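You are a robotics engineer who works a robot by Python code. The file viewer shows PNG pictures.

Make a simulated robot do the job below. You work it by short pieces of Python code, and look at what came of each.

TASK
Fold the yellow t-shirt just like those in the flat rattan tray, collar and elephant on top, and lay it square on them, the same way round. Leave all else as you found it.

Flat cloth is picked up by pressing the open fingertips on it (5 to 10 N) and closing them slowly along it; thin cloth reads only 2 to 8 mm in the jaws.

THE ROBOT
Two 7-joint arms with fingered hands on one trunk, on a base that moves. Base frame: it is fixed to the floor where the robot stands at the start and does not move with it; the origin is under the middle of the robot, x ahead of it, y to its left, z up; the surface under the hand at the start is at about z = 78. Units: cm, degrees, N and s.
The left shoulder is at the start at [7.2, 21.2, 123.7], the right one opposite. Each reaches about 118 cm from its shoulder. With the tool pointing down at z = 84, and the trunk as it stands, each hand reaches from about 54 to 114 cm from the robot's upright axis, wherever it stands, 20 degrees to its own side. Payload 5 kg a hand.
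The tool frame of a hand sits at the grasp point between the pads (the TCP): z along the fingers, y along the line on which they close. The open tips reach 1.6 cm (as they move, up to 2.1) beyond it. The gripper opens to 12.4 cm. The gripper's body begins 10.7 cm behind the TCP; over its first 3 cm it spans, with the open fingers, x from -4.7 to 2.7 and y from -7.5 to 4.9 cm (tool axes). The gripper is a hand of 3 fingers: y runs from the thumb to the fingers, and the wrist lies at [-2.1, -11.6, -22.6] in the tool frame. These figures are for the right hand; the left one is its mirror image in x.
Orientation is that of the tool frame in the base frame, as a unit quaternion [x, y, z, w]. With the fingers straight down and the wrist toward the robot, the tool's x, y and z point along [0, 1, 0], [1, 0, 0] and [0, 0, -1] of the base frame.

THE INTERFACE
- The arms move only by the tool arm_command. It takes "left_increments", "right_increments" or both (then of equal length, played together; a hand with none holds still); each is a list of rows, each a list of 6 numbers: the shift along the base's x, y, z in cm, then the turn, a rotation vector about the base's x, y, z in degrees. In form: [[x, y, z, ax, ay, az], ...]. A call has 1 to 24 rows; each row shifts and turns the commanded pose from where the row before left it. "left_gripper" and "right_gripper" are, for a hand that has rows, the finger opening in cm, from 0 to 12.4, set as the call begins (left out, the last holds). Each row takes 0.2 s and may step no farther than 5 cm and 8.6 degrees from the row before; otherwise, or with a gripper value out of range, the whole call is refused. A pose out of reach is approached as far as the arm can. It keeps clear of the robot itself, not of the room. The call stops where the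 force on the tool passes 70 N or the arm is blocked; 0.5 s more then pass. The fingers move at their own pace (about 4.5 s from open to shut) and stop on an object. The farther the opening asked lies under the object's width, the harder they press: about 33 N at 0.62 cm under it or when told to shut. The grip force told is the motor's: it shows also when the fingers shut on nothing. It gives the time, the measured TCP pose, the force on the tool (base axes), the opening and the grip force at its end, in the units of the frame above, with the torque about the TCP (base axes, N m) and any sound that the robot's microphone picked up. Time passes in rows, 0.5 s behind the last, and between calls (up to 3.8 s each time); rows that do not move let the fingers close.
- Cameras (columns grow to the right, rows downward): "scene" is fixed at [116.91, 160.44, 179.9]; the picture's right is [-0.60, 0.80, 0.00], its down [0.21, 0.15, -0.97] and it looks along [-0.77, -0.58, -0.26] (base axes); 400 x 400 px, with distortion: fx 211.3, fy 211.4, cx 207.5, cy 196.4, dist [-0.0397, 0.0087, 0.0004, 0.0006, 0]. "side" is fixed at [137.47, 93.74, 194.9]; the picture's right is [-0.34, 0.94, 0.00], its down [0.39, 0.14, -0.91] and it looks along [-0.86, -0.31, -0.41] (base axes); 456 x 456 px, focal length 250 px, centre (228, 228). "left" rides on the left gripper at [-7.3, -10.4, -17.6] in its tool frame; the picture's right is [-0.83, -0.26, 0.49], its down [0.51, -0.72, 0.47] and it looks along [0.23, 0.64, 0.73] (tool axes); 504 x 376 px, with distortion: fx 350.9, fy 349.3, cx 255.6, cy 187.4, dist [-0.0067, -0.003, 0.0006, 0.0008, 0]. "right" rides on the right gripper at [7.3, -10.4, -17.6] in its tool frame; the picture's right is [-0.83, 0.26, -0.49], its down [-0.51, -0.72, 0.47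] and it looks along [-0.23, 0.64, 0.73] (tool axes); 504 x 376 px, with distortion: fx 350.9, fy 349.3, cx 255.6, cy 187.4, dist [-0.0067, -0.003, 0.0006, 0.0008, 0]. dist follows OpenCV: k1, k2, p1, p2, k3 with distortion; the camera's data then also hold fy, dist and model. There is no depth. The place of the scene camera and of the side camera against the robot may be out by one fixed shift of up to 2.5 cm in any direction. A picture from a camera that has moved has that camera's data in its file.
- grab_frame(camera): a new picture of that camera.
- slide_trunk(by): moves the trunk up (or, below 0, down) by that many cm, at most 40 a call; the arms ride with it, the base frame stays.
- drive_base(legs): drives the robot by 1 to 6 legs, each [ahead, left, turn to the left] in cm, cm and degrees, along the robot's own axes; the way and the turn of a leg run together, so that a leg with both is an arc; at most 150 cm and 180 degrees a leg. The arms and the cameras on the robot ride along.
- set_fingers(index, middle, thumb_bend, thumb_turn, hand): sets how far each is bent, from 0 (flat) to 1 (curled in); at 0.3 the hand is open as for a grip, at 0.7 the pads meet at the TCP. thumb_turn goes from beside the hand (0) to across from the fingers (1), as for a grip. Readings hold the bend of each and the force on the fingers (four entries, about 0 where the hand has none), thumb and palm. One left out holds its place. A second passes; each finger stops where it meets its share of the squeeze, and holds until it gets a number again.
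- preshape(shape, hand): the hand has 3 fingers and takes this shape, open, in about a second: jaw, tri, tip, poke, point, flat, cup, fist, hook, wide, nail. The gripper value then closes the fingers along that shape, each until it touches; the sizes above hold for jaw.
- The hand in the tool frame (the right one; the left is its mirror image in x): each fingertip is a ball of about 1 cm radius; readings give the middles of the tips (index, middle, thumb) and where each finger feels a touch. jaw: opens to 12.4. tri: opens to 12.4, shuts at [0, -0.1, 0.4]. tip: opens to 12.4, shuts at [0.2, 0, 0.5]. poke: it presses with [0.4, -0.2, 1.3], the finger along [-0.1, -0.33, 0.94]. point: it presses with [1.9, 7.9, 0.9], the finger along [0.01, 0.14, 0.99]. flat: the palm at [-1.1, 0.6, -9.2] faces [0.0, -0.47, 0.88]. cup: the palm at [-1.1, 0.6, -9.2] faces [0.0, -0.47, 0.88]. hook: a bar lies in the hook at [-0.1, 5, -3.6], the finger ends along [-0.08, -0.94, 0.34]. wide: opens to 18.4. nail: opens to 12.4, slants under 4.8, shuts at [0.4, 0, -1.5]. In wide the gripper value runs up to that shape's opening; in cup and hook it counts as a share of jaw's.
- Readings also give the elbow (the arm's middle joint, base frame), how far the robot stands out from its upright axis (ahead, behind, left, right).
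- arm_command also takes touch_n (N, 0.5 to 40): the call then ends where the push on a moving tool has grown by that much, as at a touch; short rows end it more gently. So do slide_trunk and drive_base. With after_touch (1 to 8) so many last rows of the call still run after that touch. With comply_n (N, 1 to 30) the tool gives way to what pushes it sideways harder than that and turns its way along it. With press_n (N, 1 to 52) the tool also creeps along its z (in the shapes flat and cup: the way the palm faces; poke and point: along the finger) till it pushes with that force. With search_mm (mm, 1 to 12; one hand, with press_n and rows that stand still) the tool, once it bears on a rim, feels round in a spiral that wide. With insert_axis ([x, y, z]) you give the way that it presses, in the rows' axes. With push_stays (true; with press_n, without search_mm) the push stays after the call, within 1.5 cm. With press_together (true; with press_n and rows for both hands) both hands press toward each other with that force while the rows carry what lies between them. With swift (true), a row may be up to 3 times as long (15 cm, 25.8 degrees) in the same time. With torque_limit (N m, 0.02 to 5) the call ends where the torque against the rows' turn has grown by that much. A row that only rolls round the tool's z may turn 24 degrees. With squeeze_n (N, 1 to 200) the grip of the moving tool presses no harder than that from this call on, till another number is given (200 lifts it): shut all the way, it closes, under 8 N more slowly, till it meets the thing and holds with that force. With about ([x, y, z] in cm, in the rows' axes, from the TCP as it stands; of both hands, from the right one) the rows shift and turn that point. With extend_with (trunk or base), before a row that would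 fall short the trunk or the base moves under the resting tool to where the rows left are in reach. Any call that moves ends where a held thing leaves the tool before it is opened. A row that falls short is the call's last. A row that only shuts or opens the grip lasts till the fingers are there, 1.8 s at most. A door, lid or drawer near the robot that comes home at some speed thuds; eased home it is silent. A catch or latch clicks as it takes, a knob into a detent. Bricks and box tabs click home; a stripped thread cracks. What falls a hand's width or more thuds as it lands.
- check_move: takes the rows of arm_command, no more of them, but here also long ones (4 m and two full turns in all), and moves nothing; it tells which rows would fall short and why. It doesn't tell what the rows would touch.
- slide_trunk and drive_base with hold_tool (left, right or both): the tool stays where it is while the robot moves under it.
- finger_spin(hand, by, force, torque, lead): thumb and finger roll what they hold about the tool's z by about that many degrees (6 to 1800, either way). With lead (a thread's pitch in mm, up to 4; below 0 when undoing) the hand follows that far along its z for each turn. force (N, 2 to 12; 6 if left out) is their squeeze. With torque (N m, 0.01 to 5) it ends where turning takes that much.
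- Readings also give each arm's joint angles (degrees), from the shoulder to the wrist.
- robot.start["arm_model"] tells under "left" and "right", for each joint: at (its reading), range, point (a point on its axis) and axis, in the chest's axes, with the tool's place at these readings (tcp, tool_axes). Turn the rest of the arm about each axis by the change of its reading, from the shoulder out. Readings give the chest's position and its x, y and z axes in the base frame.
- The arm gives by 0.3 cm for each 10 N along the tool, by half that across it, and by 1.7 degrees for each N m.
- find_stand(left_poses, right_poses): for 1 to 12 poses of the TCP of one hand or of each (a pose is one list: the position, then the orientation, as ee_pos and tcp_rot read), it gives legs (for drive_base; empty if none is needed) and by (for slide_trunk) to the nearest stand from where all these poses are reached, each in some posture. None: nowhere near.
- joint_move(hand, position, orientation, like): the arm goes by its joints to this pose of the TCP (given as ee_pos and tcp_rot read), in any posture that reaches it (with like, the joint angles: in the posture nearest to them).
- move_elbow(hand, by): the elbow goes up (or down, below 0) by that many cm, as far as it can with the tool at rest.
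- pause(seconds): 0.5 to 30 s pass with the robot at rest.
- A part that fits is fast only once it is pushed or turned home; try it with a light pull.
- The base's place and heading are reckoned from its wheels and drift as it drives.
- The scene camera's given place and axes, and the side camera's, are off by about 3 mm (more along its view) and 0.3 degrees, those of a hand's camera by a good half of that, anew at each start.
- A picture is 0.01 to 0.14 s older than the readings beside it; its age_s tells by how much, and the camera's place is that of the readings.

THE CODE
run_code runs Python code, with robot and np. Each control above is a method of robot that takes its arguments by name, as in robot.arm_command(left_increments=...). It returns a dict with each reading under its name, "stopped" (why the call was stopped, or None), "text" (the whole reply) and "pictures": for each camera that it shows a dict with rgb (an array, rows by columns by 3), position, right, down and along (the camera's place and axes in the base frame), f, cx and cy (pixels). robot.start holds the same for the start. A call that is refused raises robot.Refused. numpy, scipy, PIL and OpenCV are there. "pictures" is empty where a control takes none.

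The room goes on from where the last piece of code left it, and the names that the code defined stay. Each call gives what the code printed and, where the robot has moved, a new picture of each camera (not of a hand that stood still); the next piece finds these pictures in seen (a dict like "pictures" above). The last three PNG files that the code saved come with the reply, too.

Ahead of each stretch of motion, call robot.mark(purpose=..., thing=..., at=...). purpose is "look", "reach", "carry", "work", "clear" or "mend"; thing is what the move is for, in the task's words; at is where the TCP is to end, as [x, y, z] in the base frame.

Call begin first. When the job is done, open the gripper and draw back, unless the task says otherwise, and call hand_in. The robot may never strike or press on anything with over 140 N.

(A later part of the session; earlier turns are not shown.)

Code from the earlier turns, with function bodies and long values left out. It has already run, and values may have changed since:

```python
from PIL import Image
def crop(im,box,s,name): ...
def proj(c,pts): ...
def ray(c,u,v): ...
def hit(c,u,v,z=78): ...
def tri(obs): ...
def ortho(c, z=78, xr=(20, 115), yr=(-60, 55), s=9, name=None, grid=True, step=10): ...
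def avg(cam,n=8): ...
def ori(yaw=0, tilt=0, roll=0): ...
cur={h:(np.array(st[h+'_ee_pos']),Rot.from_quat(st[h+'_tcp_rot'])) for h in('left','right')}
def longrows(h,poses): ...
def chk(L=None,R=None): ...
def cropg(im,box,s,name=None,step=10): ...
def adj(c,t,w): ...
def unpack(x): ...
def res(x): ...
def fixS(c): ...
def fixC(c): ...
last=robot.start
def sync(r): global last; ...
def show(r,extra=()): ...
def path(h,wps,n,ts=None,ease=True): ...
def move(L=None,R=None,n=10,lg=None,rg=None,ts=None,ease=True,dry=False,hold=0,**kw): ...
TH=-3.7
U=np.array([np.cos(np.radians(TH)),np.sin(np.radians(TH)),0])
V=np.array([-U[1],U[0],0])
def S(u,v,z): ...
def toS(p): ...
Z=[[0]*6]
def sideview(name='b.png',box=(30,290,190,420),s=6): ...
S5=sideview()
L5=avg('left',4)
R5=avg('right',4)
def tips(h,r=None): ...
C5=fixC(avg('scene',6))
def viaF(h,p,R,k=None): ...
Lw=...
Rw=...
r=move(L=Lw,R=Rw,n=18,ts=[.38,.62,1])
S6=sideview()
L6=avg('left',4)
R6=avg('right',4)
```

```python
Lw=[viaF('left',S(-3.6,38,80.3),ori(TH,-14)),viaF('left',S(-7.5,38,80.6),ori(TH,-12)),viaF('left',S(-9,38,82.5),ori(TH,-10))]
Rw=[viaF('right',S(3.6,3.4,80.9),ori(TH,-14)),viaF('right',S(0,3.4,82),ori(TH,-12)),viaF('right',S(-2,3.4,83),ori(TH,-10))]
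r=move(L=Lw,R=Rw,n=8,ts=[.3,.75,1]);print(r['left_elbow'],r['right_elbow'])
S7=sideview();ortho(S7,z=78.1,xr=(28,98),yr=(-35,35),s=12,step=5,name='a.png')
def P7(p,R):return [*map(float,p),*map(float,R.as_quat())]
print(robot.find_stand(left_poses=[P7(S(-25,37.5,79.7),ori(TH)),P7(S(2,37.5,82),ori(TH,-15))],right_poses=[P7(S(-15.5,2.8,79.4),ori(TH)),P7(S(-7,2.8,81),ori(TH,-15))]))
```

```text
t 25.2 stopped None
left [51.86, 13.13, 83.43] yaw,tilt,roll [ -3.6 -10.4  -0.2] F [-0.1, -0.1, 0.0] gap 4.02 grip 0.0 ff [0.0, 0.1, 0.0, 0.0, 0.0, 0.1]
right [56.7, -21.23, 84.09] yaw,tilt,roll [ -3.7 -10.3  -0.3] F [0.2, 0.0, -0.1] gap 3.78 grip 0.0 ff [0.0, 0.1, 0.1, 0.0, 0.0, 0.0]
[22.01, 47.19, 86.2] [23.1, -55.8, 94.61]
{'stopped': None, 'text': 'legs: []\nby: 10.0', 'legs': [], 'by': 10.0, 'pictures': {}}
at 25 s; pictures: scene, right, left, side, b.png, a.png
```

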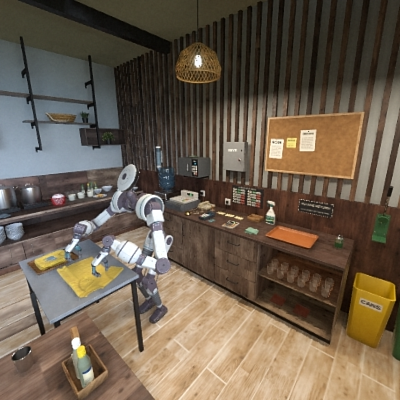

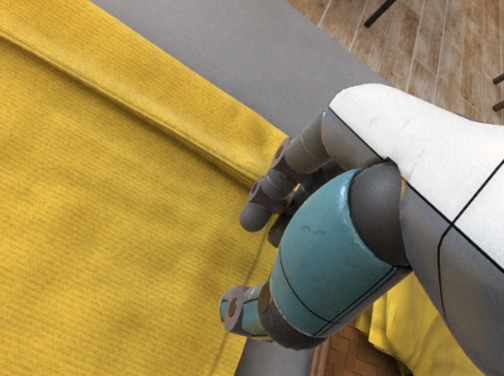

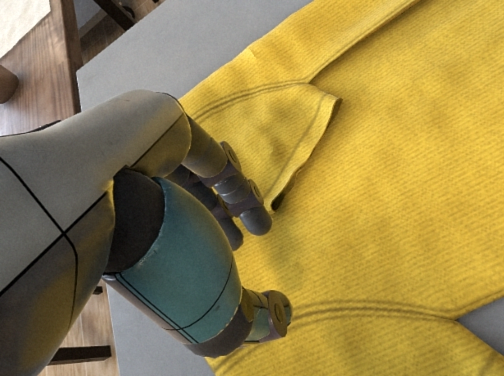

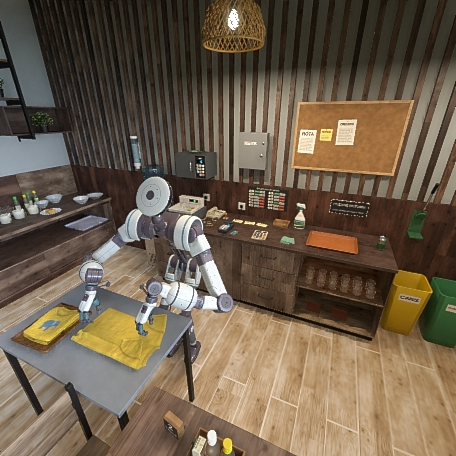

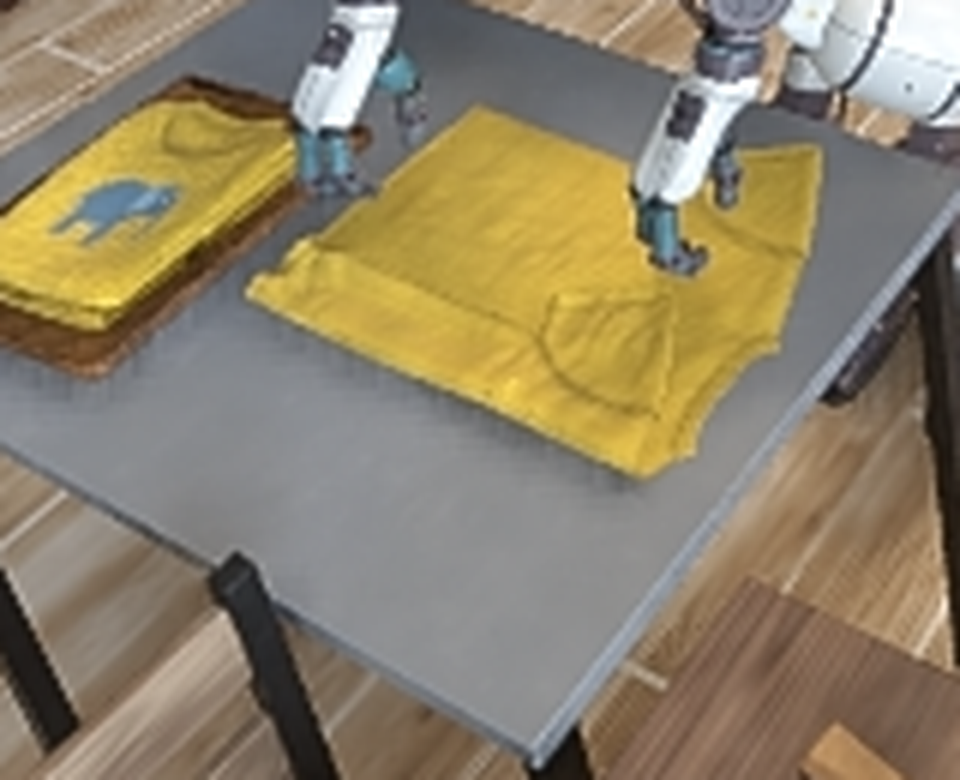

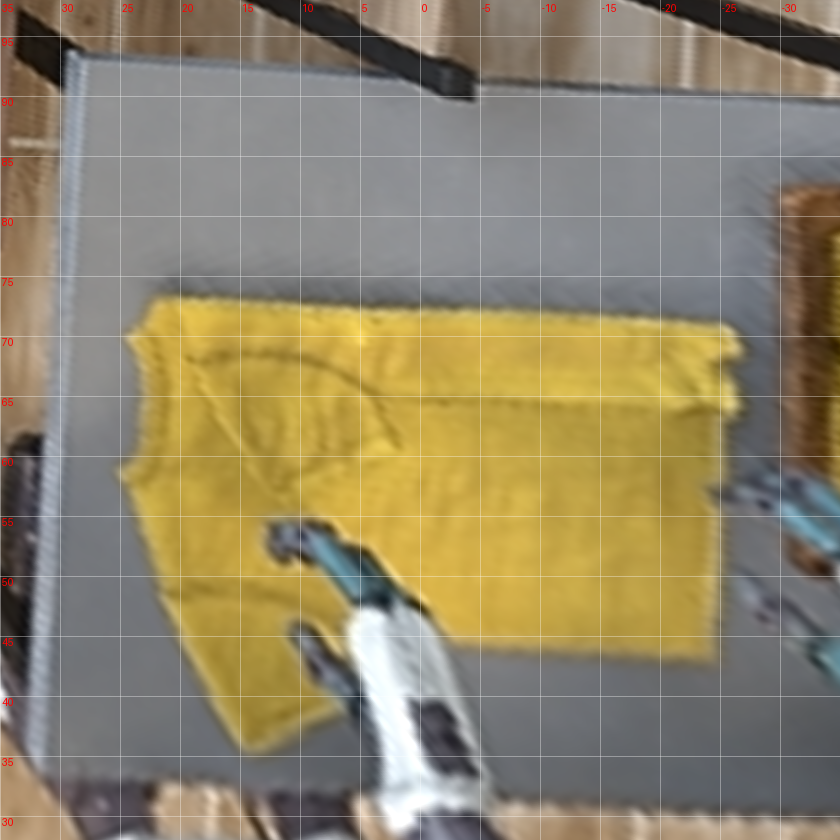

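```python
robot.mark(purpose='reach',thing='yellow t-shirt (near sleeve and near hem corner)',at=list(S(-25,37.5,79.7)))
r=robot.slide_trunk(by=11);sync(r);show(r,('elbow','joint angles'));print(r['chest position'],r['chest axes'])
L8=avg('left',4);R8=avg('right',4);S8=fixS(avg('side',6));C8=fixC(avg('scene',6))
ortho(S8,z=78.1,xr=(28,80),yr=(-32,30),s=15,step=5,name='a.png');ortho(C8,z=78.3,xr=(28,80),yr=(-32,30),s=15,step=5,name='b.png')
a=np.array(ortho(L8,z=78.3,xr=(28,80),yr=(-60,30),s=12,step=5));b=np.array(ortho(R8,z=78.3,xr=(28,80),yr=(-60,30),s=12,step=5))
m=(np.arange(a.shape[1])<(30+4)*12)[None,:,None];Image.fromarray(np.where(m,a,b)).save('c.png')
move(L=[(S(-24,37.5,84),ori(TH)),(S(-25,37.5,79.7),ori(TH))],R=[(S(-15,2.8,84),ori(TH)),(S(-15.5,2.8,79.4),ori(TH))],n=12,dry=True)
```

```text
t 27.1 stopped None
left [51.81, 13.08, 94.25] yaw,tilt,roll [ -3.7 -10.1  -0.1] F [-0.1, 0.4, 0.9] gap 4.02 grip 0.2 ff [0.0, 0.0, 0.0, 0.1, 0.2, 0.0] ('elbow', [18.1, 43.6, 96.52]) ('joint angles', [29.6, 30.0, -28.9, 129.3, 22.8, -103.2, 38.5])
right [56.62, -21.26, 94.86] yaw,tilt,roll [ -3.7 -10.5  -0.3] F [0.5, -0.2, 0.4] gap 3.78 grip 0.2 ff [0.0, 0.1, 0.0, 0.0, 0.0, 0.0] ('elbow', [19.51, -51.21, 102.6]) ('joint angles', [34.6, 40.9, -29.2, 123.7, 31.3, -97.3, 45.5])
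[0.34, -0.02, 136.27] [[0.9781, 0.0, -0.2082], [0.0, 1.0, 0.0001], [0.2082, -0.0001, 0.9781]]
left_increments max step 2.21 1.39
right_increments max step 2.13 1.47
every row is in reach
at 27 s; pictures: scene, right, left, side, a.png, b.png, c.png
```

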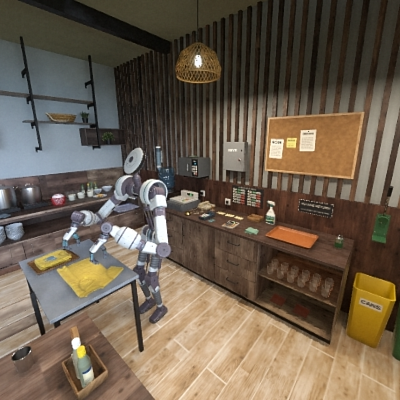

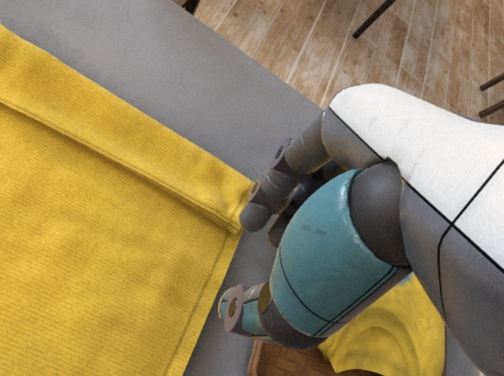

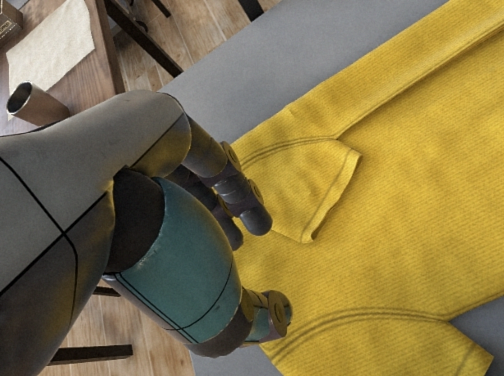

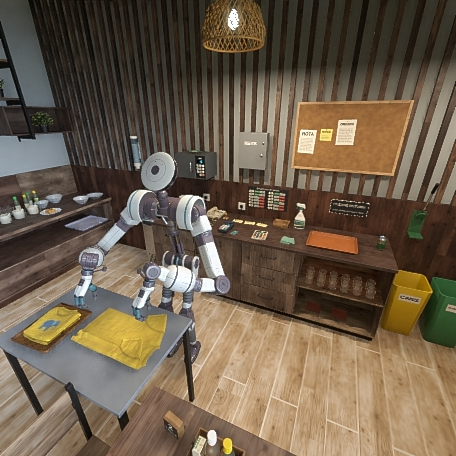

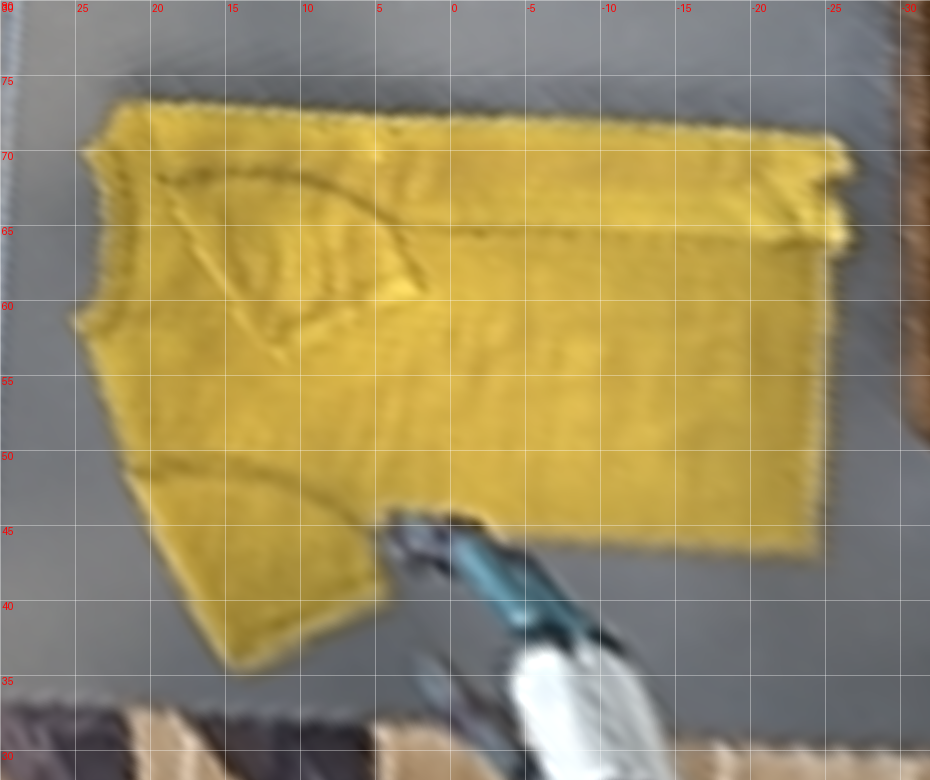

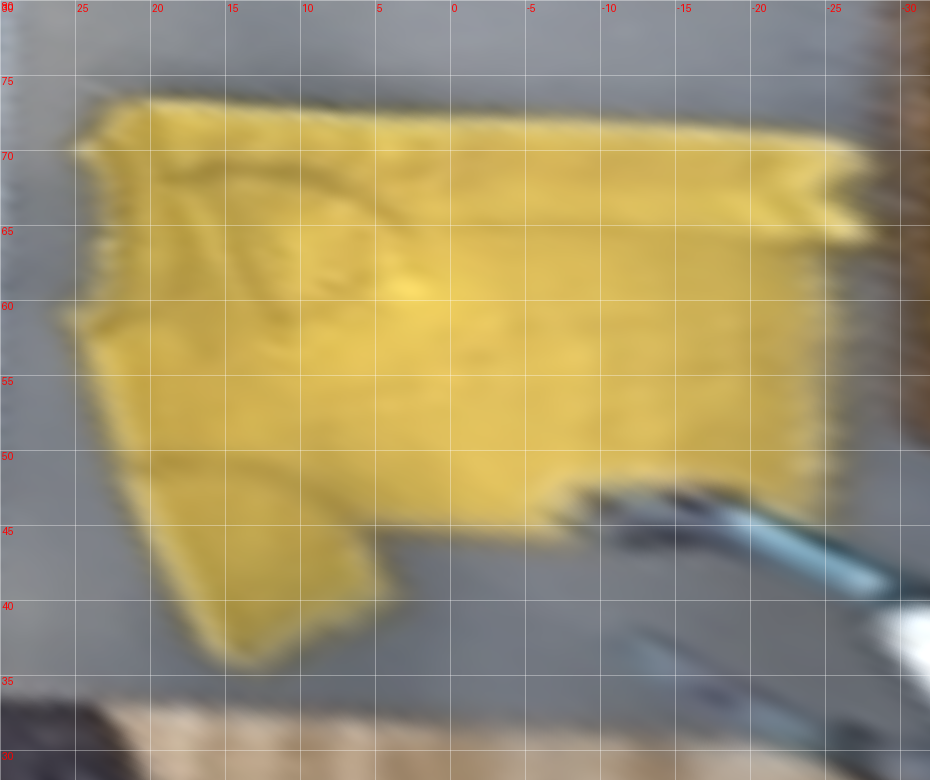

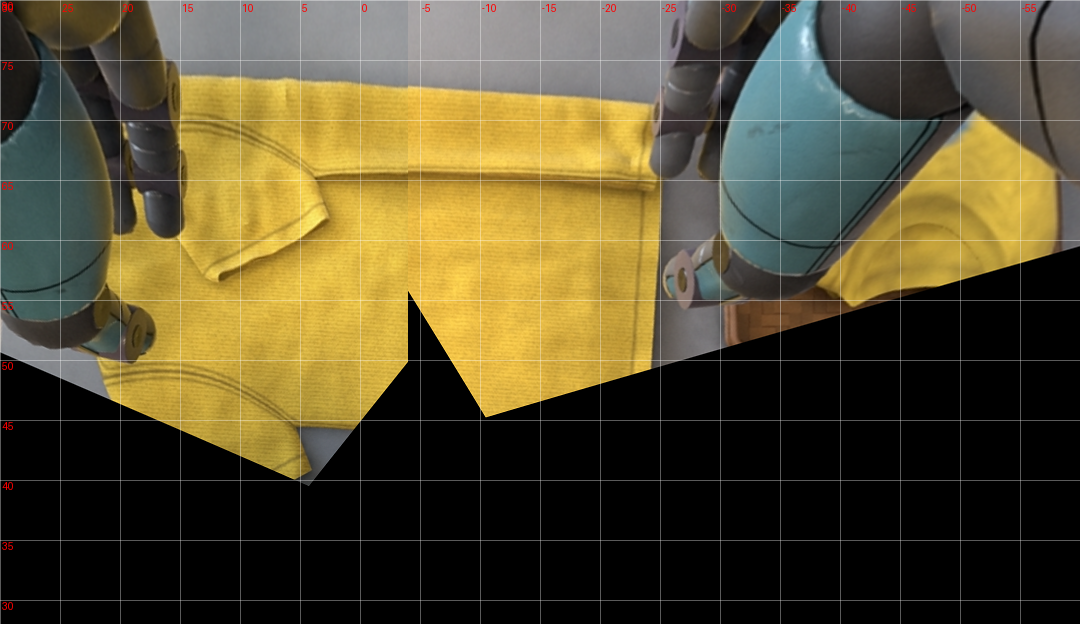

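```python
robot.mark(purpose='reach',thing='yellow t-shirt (near sleeve and near hem corner)',at=[39.1,13.2,79.7])
r=move(L=[((39.8,13.2,84),ori(TH)),((39.1,13.2,80.4),ori(TH))],R=[((46.7,-21.7,84),ori(TH)),((46.1,-21.7,80.0),ori(TH))],n=11,ts=[.72,1],lg=3.0,rg=3.0)
r=robot.arm_command(left_increments=Z*4,right_increments=Z*4,press_n=6);sync(r);show(r,('fingertips','torque','elbow'))
S9=sideview(box=(80,280,200,370),s=8)
```

```text
t 29.7 stopped None
left [39.14, 13.26, 80.6] yaw,tilt,roll [-3.8 -0.   0.2] F [0.0, -0.2, 0.3] gap 2.9 grip 0.3 ff [0.0, 0.0, 0.1, 0.1, 0.0, 0.0]
right [46.2, -21.67, 80.22] yaw,tilt,roll [-3.8 -0.1  0.2] F [0.6, 0.0, -0.3] gap 3.04 grip 0.2 ff [0.1, 0.0, 0.1, 0.0, 0.0, 0.1]
t 30.8 stopped None
left [39.13, 13.29, 79.91] yaw,tilt,roll [-3.8  0.2  0.2] F [0.0, 0.1, 6.0] gap 2.91 grip 0.1 ff [0.1, 0.0, 0.1, 0.0, 0.1, 0.0] ('fingertips', [[-0.9, 2.44, 0.5], [1.53, 2.39, 0.5], [-0.02, -2.6, 0.31]]) ('torque', [0.03, -0.02, 0.04]) ('elbow', [-1.6, 48.9, 97.0])
right [46.22, -21.7, 79.41] yaw,tilt,roll [-3.8  0.2  0.2] F [0.4, 0.2, 3.2] gap 3.06 grip 0.1 ff [0.0, 0.0, 0.1, 0.0, 0.1, 0.0] ('fingertips', [[0.84, 2.45, 0.55], [-1.52, 2.37, 0.47], [-0.03, -2.59, 0.31]]) ('torque', [0.0, -0.06, 0.0]) ('elbow', [3.12, -54.3, 101.3])
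at 31 s; pictures: scene, right, left, side, b.png
```

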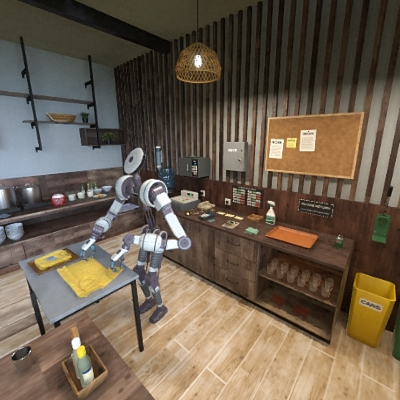

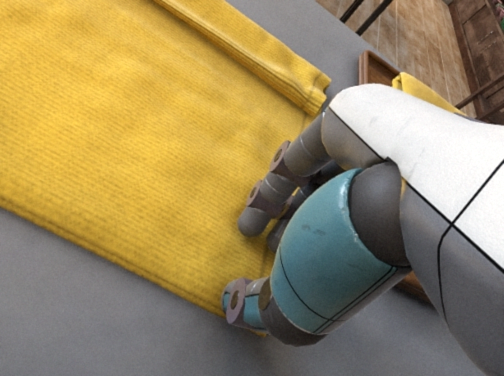

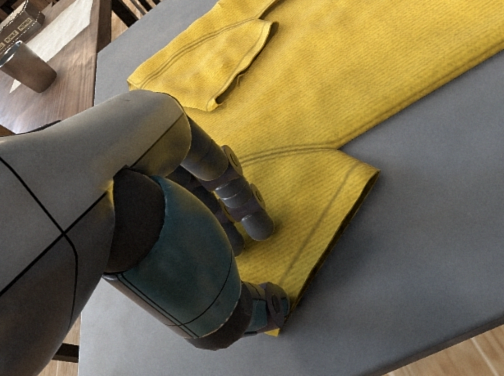

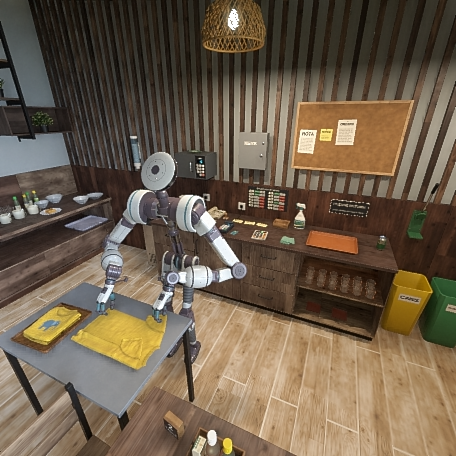

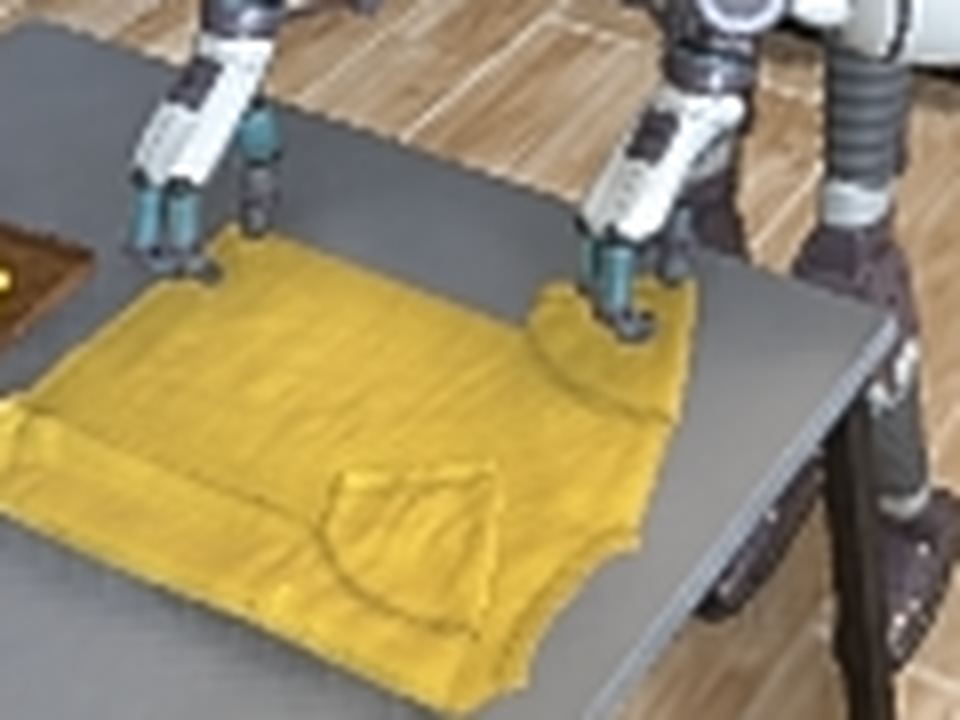

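```python
O=np.array([60.9,-25.3,0]);print(toS(cur['left'][0]),toS(cur['right'][0]))
r=robot.arm_command(left_increments=Z*8,right_increments=Z*8,press_n=7,left_gripper=0,right_gripper=0);sync(r);show(r,('fingertips',))
O=np.array([59.3,-25.2,0])
pl=toS(cur['left'][0]);pr=toS(cur['right'][0]);print(pl,pr)
robot.mark(purpose='work',thing='yellow t-shirt: fold the near side in',at=list(S(1,pl[1],82)))
r=move(L=[(S(-19.5,pl[1],85),ori(TH,-3)),(S(-11,pl[1],89.5),ori(TH,-10))],R=[(S(-12.3,pr[1],82),ori(TH,-3)),(S(-10.3,pr[1],83.6),ori(TH,-10))],n=10,ts=[.45,1])
S10=sideview();ortho(S10,z=78.1,xr=(28,80),yr=(-32,30),s=15,step=5,name='a.png')
```

```text
[-24.21  37.1   79.91] [-14.88   2.65  79.41]
t 34.6 stopped None
left [39.13, 13.19, 79.9] yaw,tilt,roll [-3.8  0.2  0.2] F [-0.3, -0.1, 7.1] gap 0.0 grip 32.7 ff [0.1, 0.1, 0.0, 0.0, 0.1, 0.1] ('fingertips', [[-0.92, 0.39, 0.55], [1.58, 0.33, 0.39], [0.07, -1.02, 0.43]])
right [46.18, -21.69, 79.4] yaw,tilt,roll [-3.8  0.2  0.3] F [-0.6, -0.2, 6.6] gap 0.0 grip 32.8 ff [0.1, 0.0, 0.0, 0.0, 0.0, 0.0] ('fingertips', [[1.05, 0.32, 0.45], [-1.46, 0.27, 0.33], [-0.16, -0.38, 0.31]])
[-22.61  37.01  79.9 ] [-13.32   2.66  79.4 ]
t 37.1 stopped None
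left [50.77, 12.47, 89.23] yaw,tilt,roll [ -3.7 -10.1  -0. ] F [-0.5, -0.1, 0.4] gap 0.0 grip 33.0 ff [0.0, 0.0, 0.0, 0.0, 0.1, 0.1]
right [49.23, -21.84, 83.27] yaw,tilt,roll [-3.7 -9.8 -0.1] F [0.1, 0.5, -0.2] gap 0.0 grip 3.0 ff [0.0, 0.1, 0.1, 0.0, 0.1, 0.1]
at 38 s; pictures: scene, right, left, side, b.png, a.png
```

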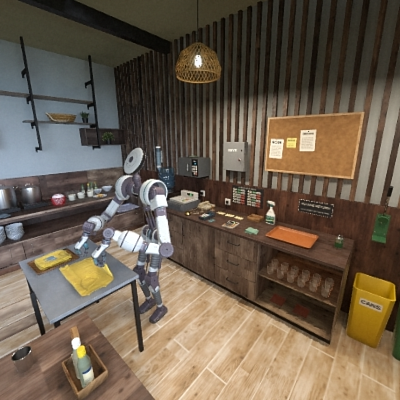

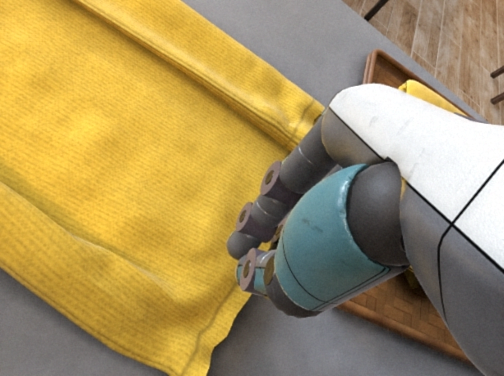

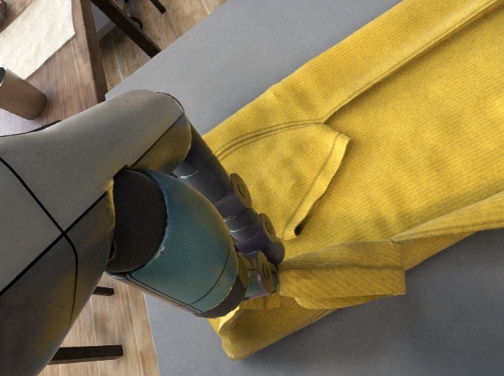

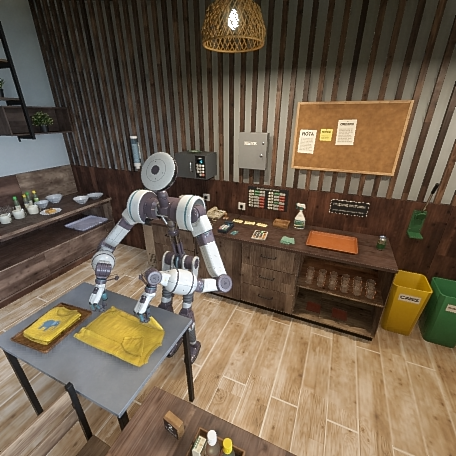

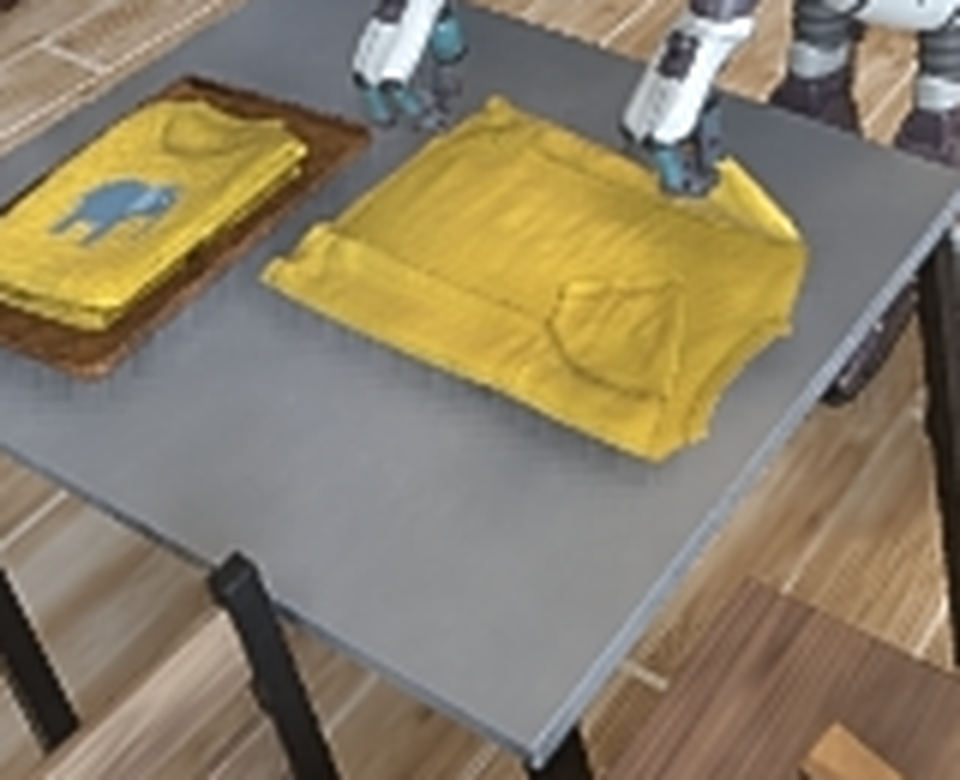

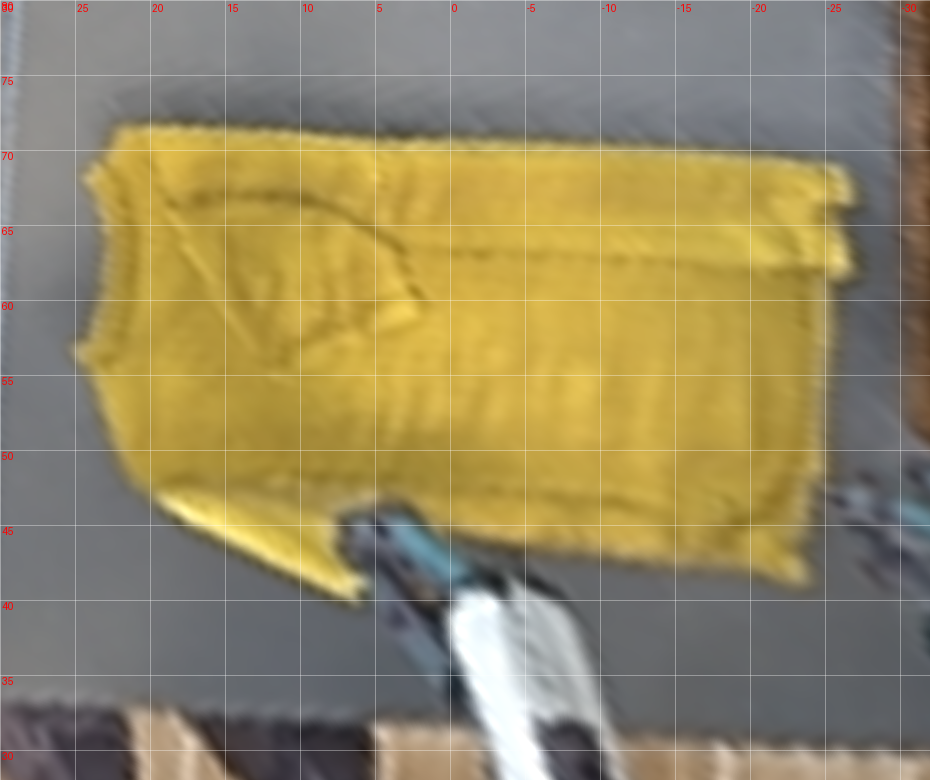

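```python
show(last,('fingertips','bend'))
R10=avg('right',4);ortho(R10,z=78.1,xr=(36,62),yr=(-32,-2),s=30,step=2,name='b.png');cropg(R10['rgb'],(0,130,320,376),3,'c.png',step=20)
```

```text
t 37.1 stopped None
left [50.77, 12.47, 89.23] yaw,tilt,roll [ -3.7 -10.1  -0. ] F [-0.5, -0.1, 0.4] gap 0.0 grip 33.0 ff [0.0, 0.0, 0.0, 0.0, 0.1, 0.1] ('fingertips', [[-0.92, 0.39, 0.55], [1.58, 0.33, 0.39], [0.12, -0.95, 0.43]]) ('bend', [0.69, 0.71, 0.7, 1.0])
right [49.23, -21.84, 83.27] yaw,tilt,roll [-3.7 -9.8 -0.1] F [0.1, 0.5, -0.2] gap 0.0 grip 3.0 ff [0.0, 0.1, 0.1, 0.0, 0.1, 0.1] ('fingertips', [[0.98, 0.56, 0.49], [-1.57, 0.57, 0.49], [-0.22, -0.75, 0.12]]) ('bend', [0.7, 0.71, 0.71, 1.0])
at 42 s; pictures: b.png, c.png
```

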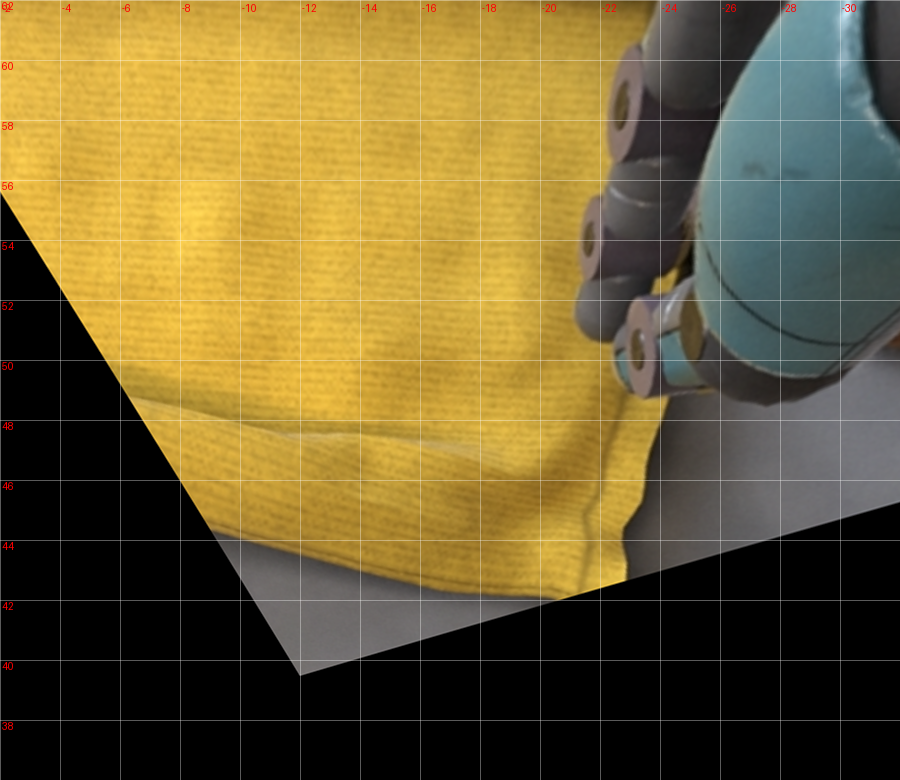

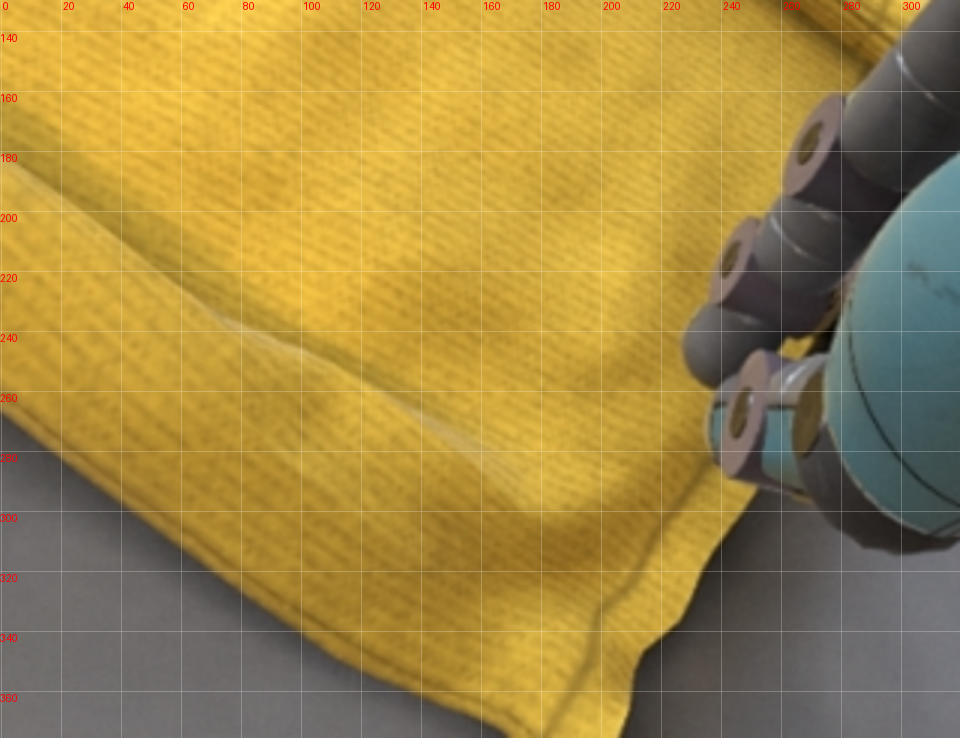

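```python
robot.mark(purpose='mend',thing='yellow t-shirt: grip the near hem corner again',at=[45.6,-20.6,79.4])
r=move(R=[((46.3,-20.8,82.6),ori(TH,-3)),((45.6,-20.6,80.0),ori(TH,1))],n=9,ts=[.62,1],rg=3.9)
r=robot.arm_command(right_increments=Z*5,press_n=7);sync(r);show(r,('fingertips','torque'))
R11=avg('right',2);Image.fromarray(R11['rgb']).save('a.png')
r=robot.arm_command(right_increments=Z*9,press_n=7,right_gripper=0,squeeze_n=16);sync(r);show(r,('fingertips',))
```

```text
t 44.4 stopped None
left [50.74, 12.5, 89.27] yaw,tilt,roll [-3.7 -9.9  0. ] F [-0.1, -0.3, 0.1] gap 0.0 grip 32.7 ff [0.0, 0.0, 0.0, 0.1, 0.1, 0.0]
right [45.6, -20.66, 79.99] yaw,tilt,roll [-3.8  1.  -0.1] F [0.4, 0.0, -0.5] gap 4.11 grip 0.0 ff [0.1, 0.1, 0.0, 0.0, 0.1, 0.0]
t 45.9 stopped None
left [50.67, 12.51, 89.15] yaw,tilt,roll [ -3.7 -10.1  -0. ] F [0.0, -0.4, 0.1] gap 0.0 grip 33.2 ff [0.0, 0.1, 0.0, 0.0, 0.0, 0.0] ('fingertips', [[-1.01, 0.52, 0.51], [1.58, 0.33, 0.39], [0.08, -0.82, 0.29]]) ('torque', [0.05, 0.01, 0.02])
right [45.65, -20.61, 79.27] yaw,tilt,roll [-3.8  1.  -0.1] F [1.2, -0.1, 10.0] gap 3.07 grip 1.0 ff [0.0, 0.0, 0.0, 0.0, 0.2, 0.0] ('fingertips', [[0.86, 2.19, 0.5], [-1.53, 2.36, 0.4], [-0.04, -2.1, 0.27]]) ('torque', [-0.04, 0.06, -0.01])
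t 48.4 stopped None
left [50.69, 12.52, 89.24] yaw,tilt,roll [ -3.7 -10.   -0.1] F [-0.1, -0.3, 0.1] gap 0.0 grip 32.7 ff [0.0, 0.0, 0.1, 0.0, 0.0, 0.1] ('fingertips', [[-1.01, 0.52, 0.51], [1.58, 0.33, 0.39], [0.08, -0.82, 0.29]])
right [45.65, -20.64, 79.17] yaw,tilt,roll [-3.8  1.1 -0.1] F [0.7, 0.1, 7.0] gap 1.18 grip 16.6 ff [0.0, 0.0, 0.0, 0.0, 0.0, 0.0] ('fingertips', [[0.76, 1.1, 0.27], [-1.59, 1.13, 0.32], [0.2, -0.86, 0.06]])
at 48 s; pictures: scene, right, side, a.png
```

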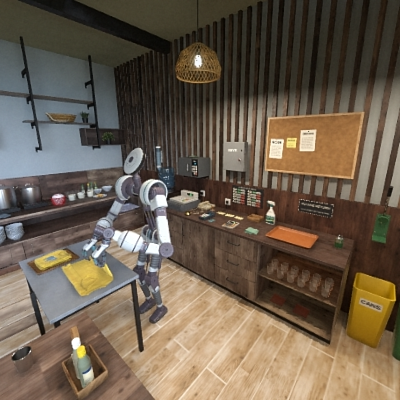

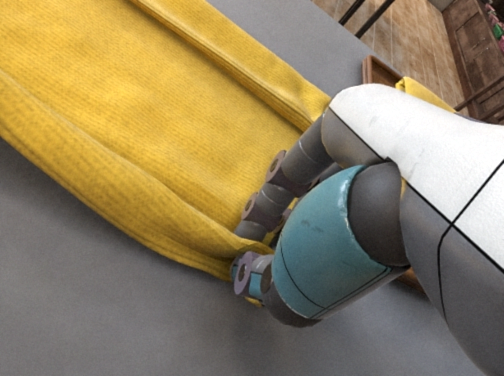

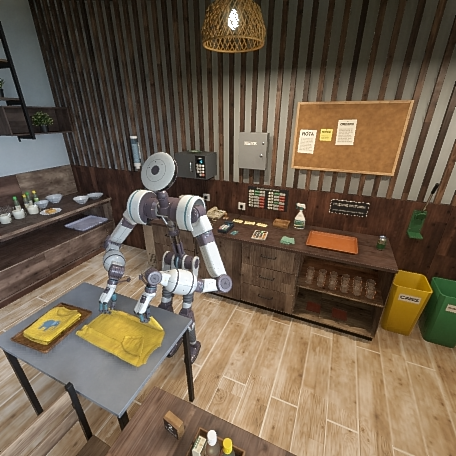

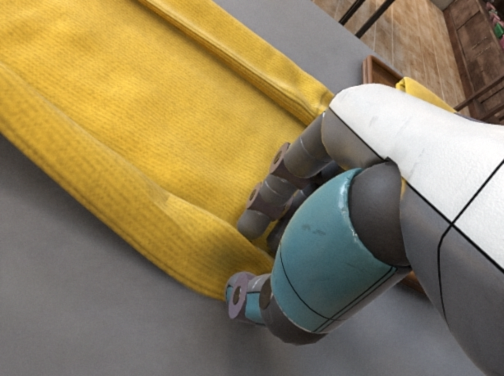

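```python
robot.mark(purpose='work',thing='yellow t-shirt: fold the near side in',at=list(S(-6,4,81)))
pr=toS(cur['right'][0]);print(pr)
r=move(R=[(S(-12.3,4.2,81.9),ori(TH,-3)),(S(-10,4.0,83.6),ori(TH,-10))],n=7,ts=[.5,1]);show(r,('fingertips',))
S11=sideview();ortho(S11,z=78.1,xr=(28,80),yr=(-32,30),s=15,step=5,name='a.png')
```

```text
[-13.92   3.67  79.17]
t 50.5 stopped None
left [50.74, 12.5, 89.24] yaw,tilt,roll [ -3.7 -10.1  -0. ] F [-0.1, -0.1, -0.3] gap 0.0 grip 32.5 ff [0.1, 0.1, 0.0, 0.0, 0.0, 0.1]
right [49.58, -20.58, 83.32] yaw,tilt,roll [ -3.4 -10.3  -0.1] F [0.1, -0.3, -0.2] gap 0.74 grip 16.3 ff [0.0, 0.0, 0.1, 0.1, 0.0, 0.0]
t 50.5 stopped None
left [50.74, 12.5, 89.24] yaw,tilt,roll [ -3.7 -10.1  -0. ] F [-0.1, -0.1, -0.3] gap 0.0 grip 32.5 ff [0.1, 0.1, 0.0, 0.0, 0.0, 0.1] ('fingertips', [[-0.95, 0.31, 0.55], [1.58, 0.33, 0.39], [0.08, -0.82, 0.29]])
right [49.58, -20.58, 83.32] yaw,tilt,roll [ -3.4 -10.3  -0.1] F [0.1, -0.3, -0.2] gap 0.74 grip 16.3 ff [0.0, 0.0, 0.1, 0.1, 0.0, 0.0] ('fingertips', [[0.82, 1.04, 0.43], [-1.55, 0.97, 0.4], [0.24, -1.02, 0.18]])
at 51 s; pictures: scene, right, side, b.png, a.png
```

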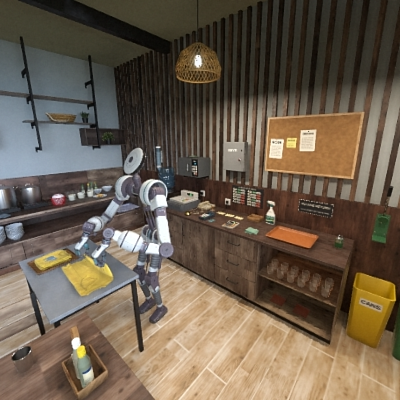

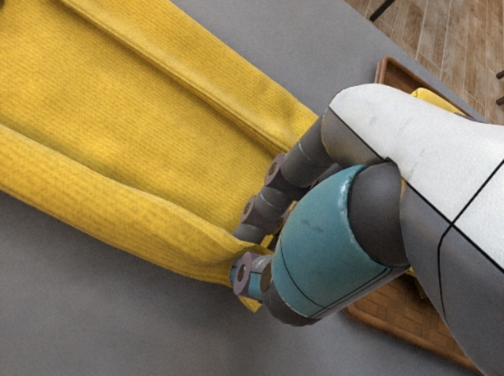

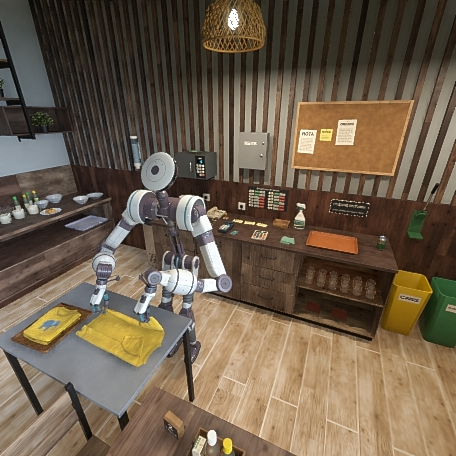

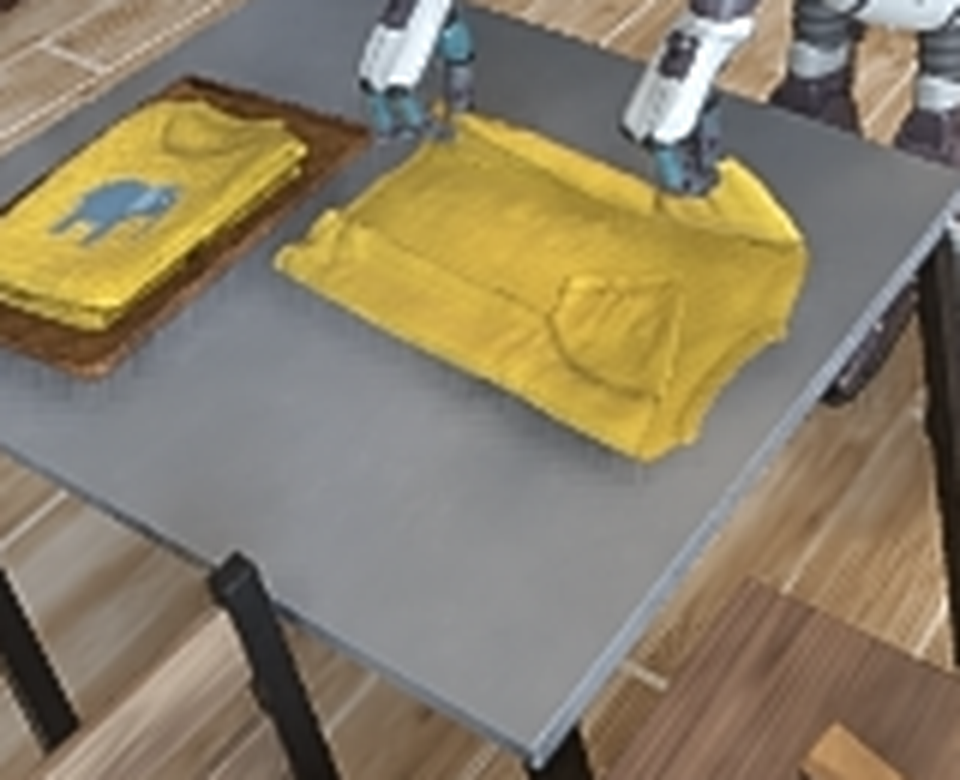

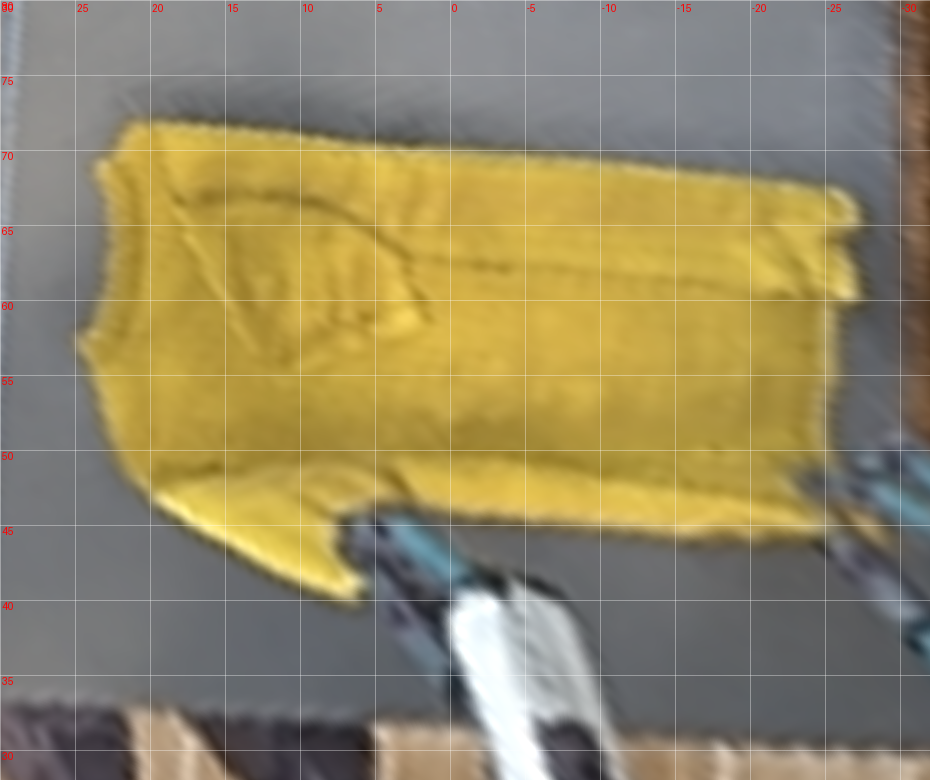

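```python
def setframe(o,th):
    global O,U,V,TH
    TH=th;U=np.array([np.cos(np.radians(TH)),np.sin(np.radians(TH)),0]);V=np.array([-U[1],U[0],0]);O=np.array([o[0],o[1],0.])
setframe((57.8,-25.2),-6.1)
print(toS(cur['left'][0]),toS(cur['right'][0]))
robot.mark(purpose='work',thing='yellow t-shirt: fold the near side in',at=list(S(0.5,36.9,82)))
Lw=[(S(-4,36.9,87),ori(TH,-16)),(S(0.5,36.9,82.2),ori(TH,-16))];Rw=[(S(-7.6,3.8,82.5),ori(TH,-16)),(S(-7.0,3.8,81.0),ori(TH,-16))]
move(L=Lw,R=Rw,n=10,ts=[.55,1],dry=True)
r=move(L=Lw,R=Rw,n=10,ts=[.55,1]);print(r['left_elbow'],r['right_elbow'])
S12=sideview();ortho(S12,z=78.1,xr=(35,80),yr=(-32,30),s=15,step=5,name='a.png')
```

```text
[-11.03  36.74  89.24] [-8.66  3.72 83.32]
left_increments max step 1.71 1.5
right_increments max step 0.41 1.47
every row is in reach
t 53.5 stopped None
left [62.2, 11.38, 82.18] yaw,tilt,roll [ -6.1 -16.2   0. ] F [-0.6, -0.6, 0.1] gap 0.0 grip 32.9 ff [0.0, 0.0, 0.0, 0.0, 0.0, 0.1]
right [51.18, -20.63, 81.02] yaw,tilt,roll [ -6.  -16.2  -0.1] F [0.2, -0.4, -0.3] gap 0.75 grip 16.4 ff [0.0, 0.0, 0.1, 0.0, 0.1, 0.0]
[22.49, 38.6, 95.88] [12.6, -50.29, 99.11]
at 54 s; pictures: scene, right, left, side, b.png, a.png
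```

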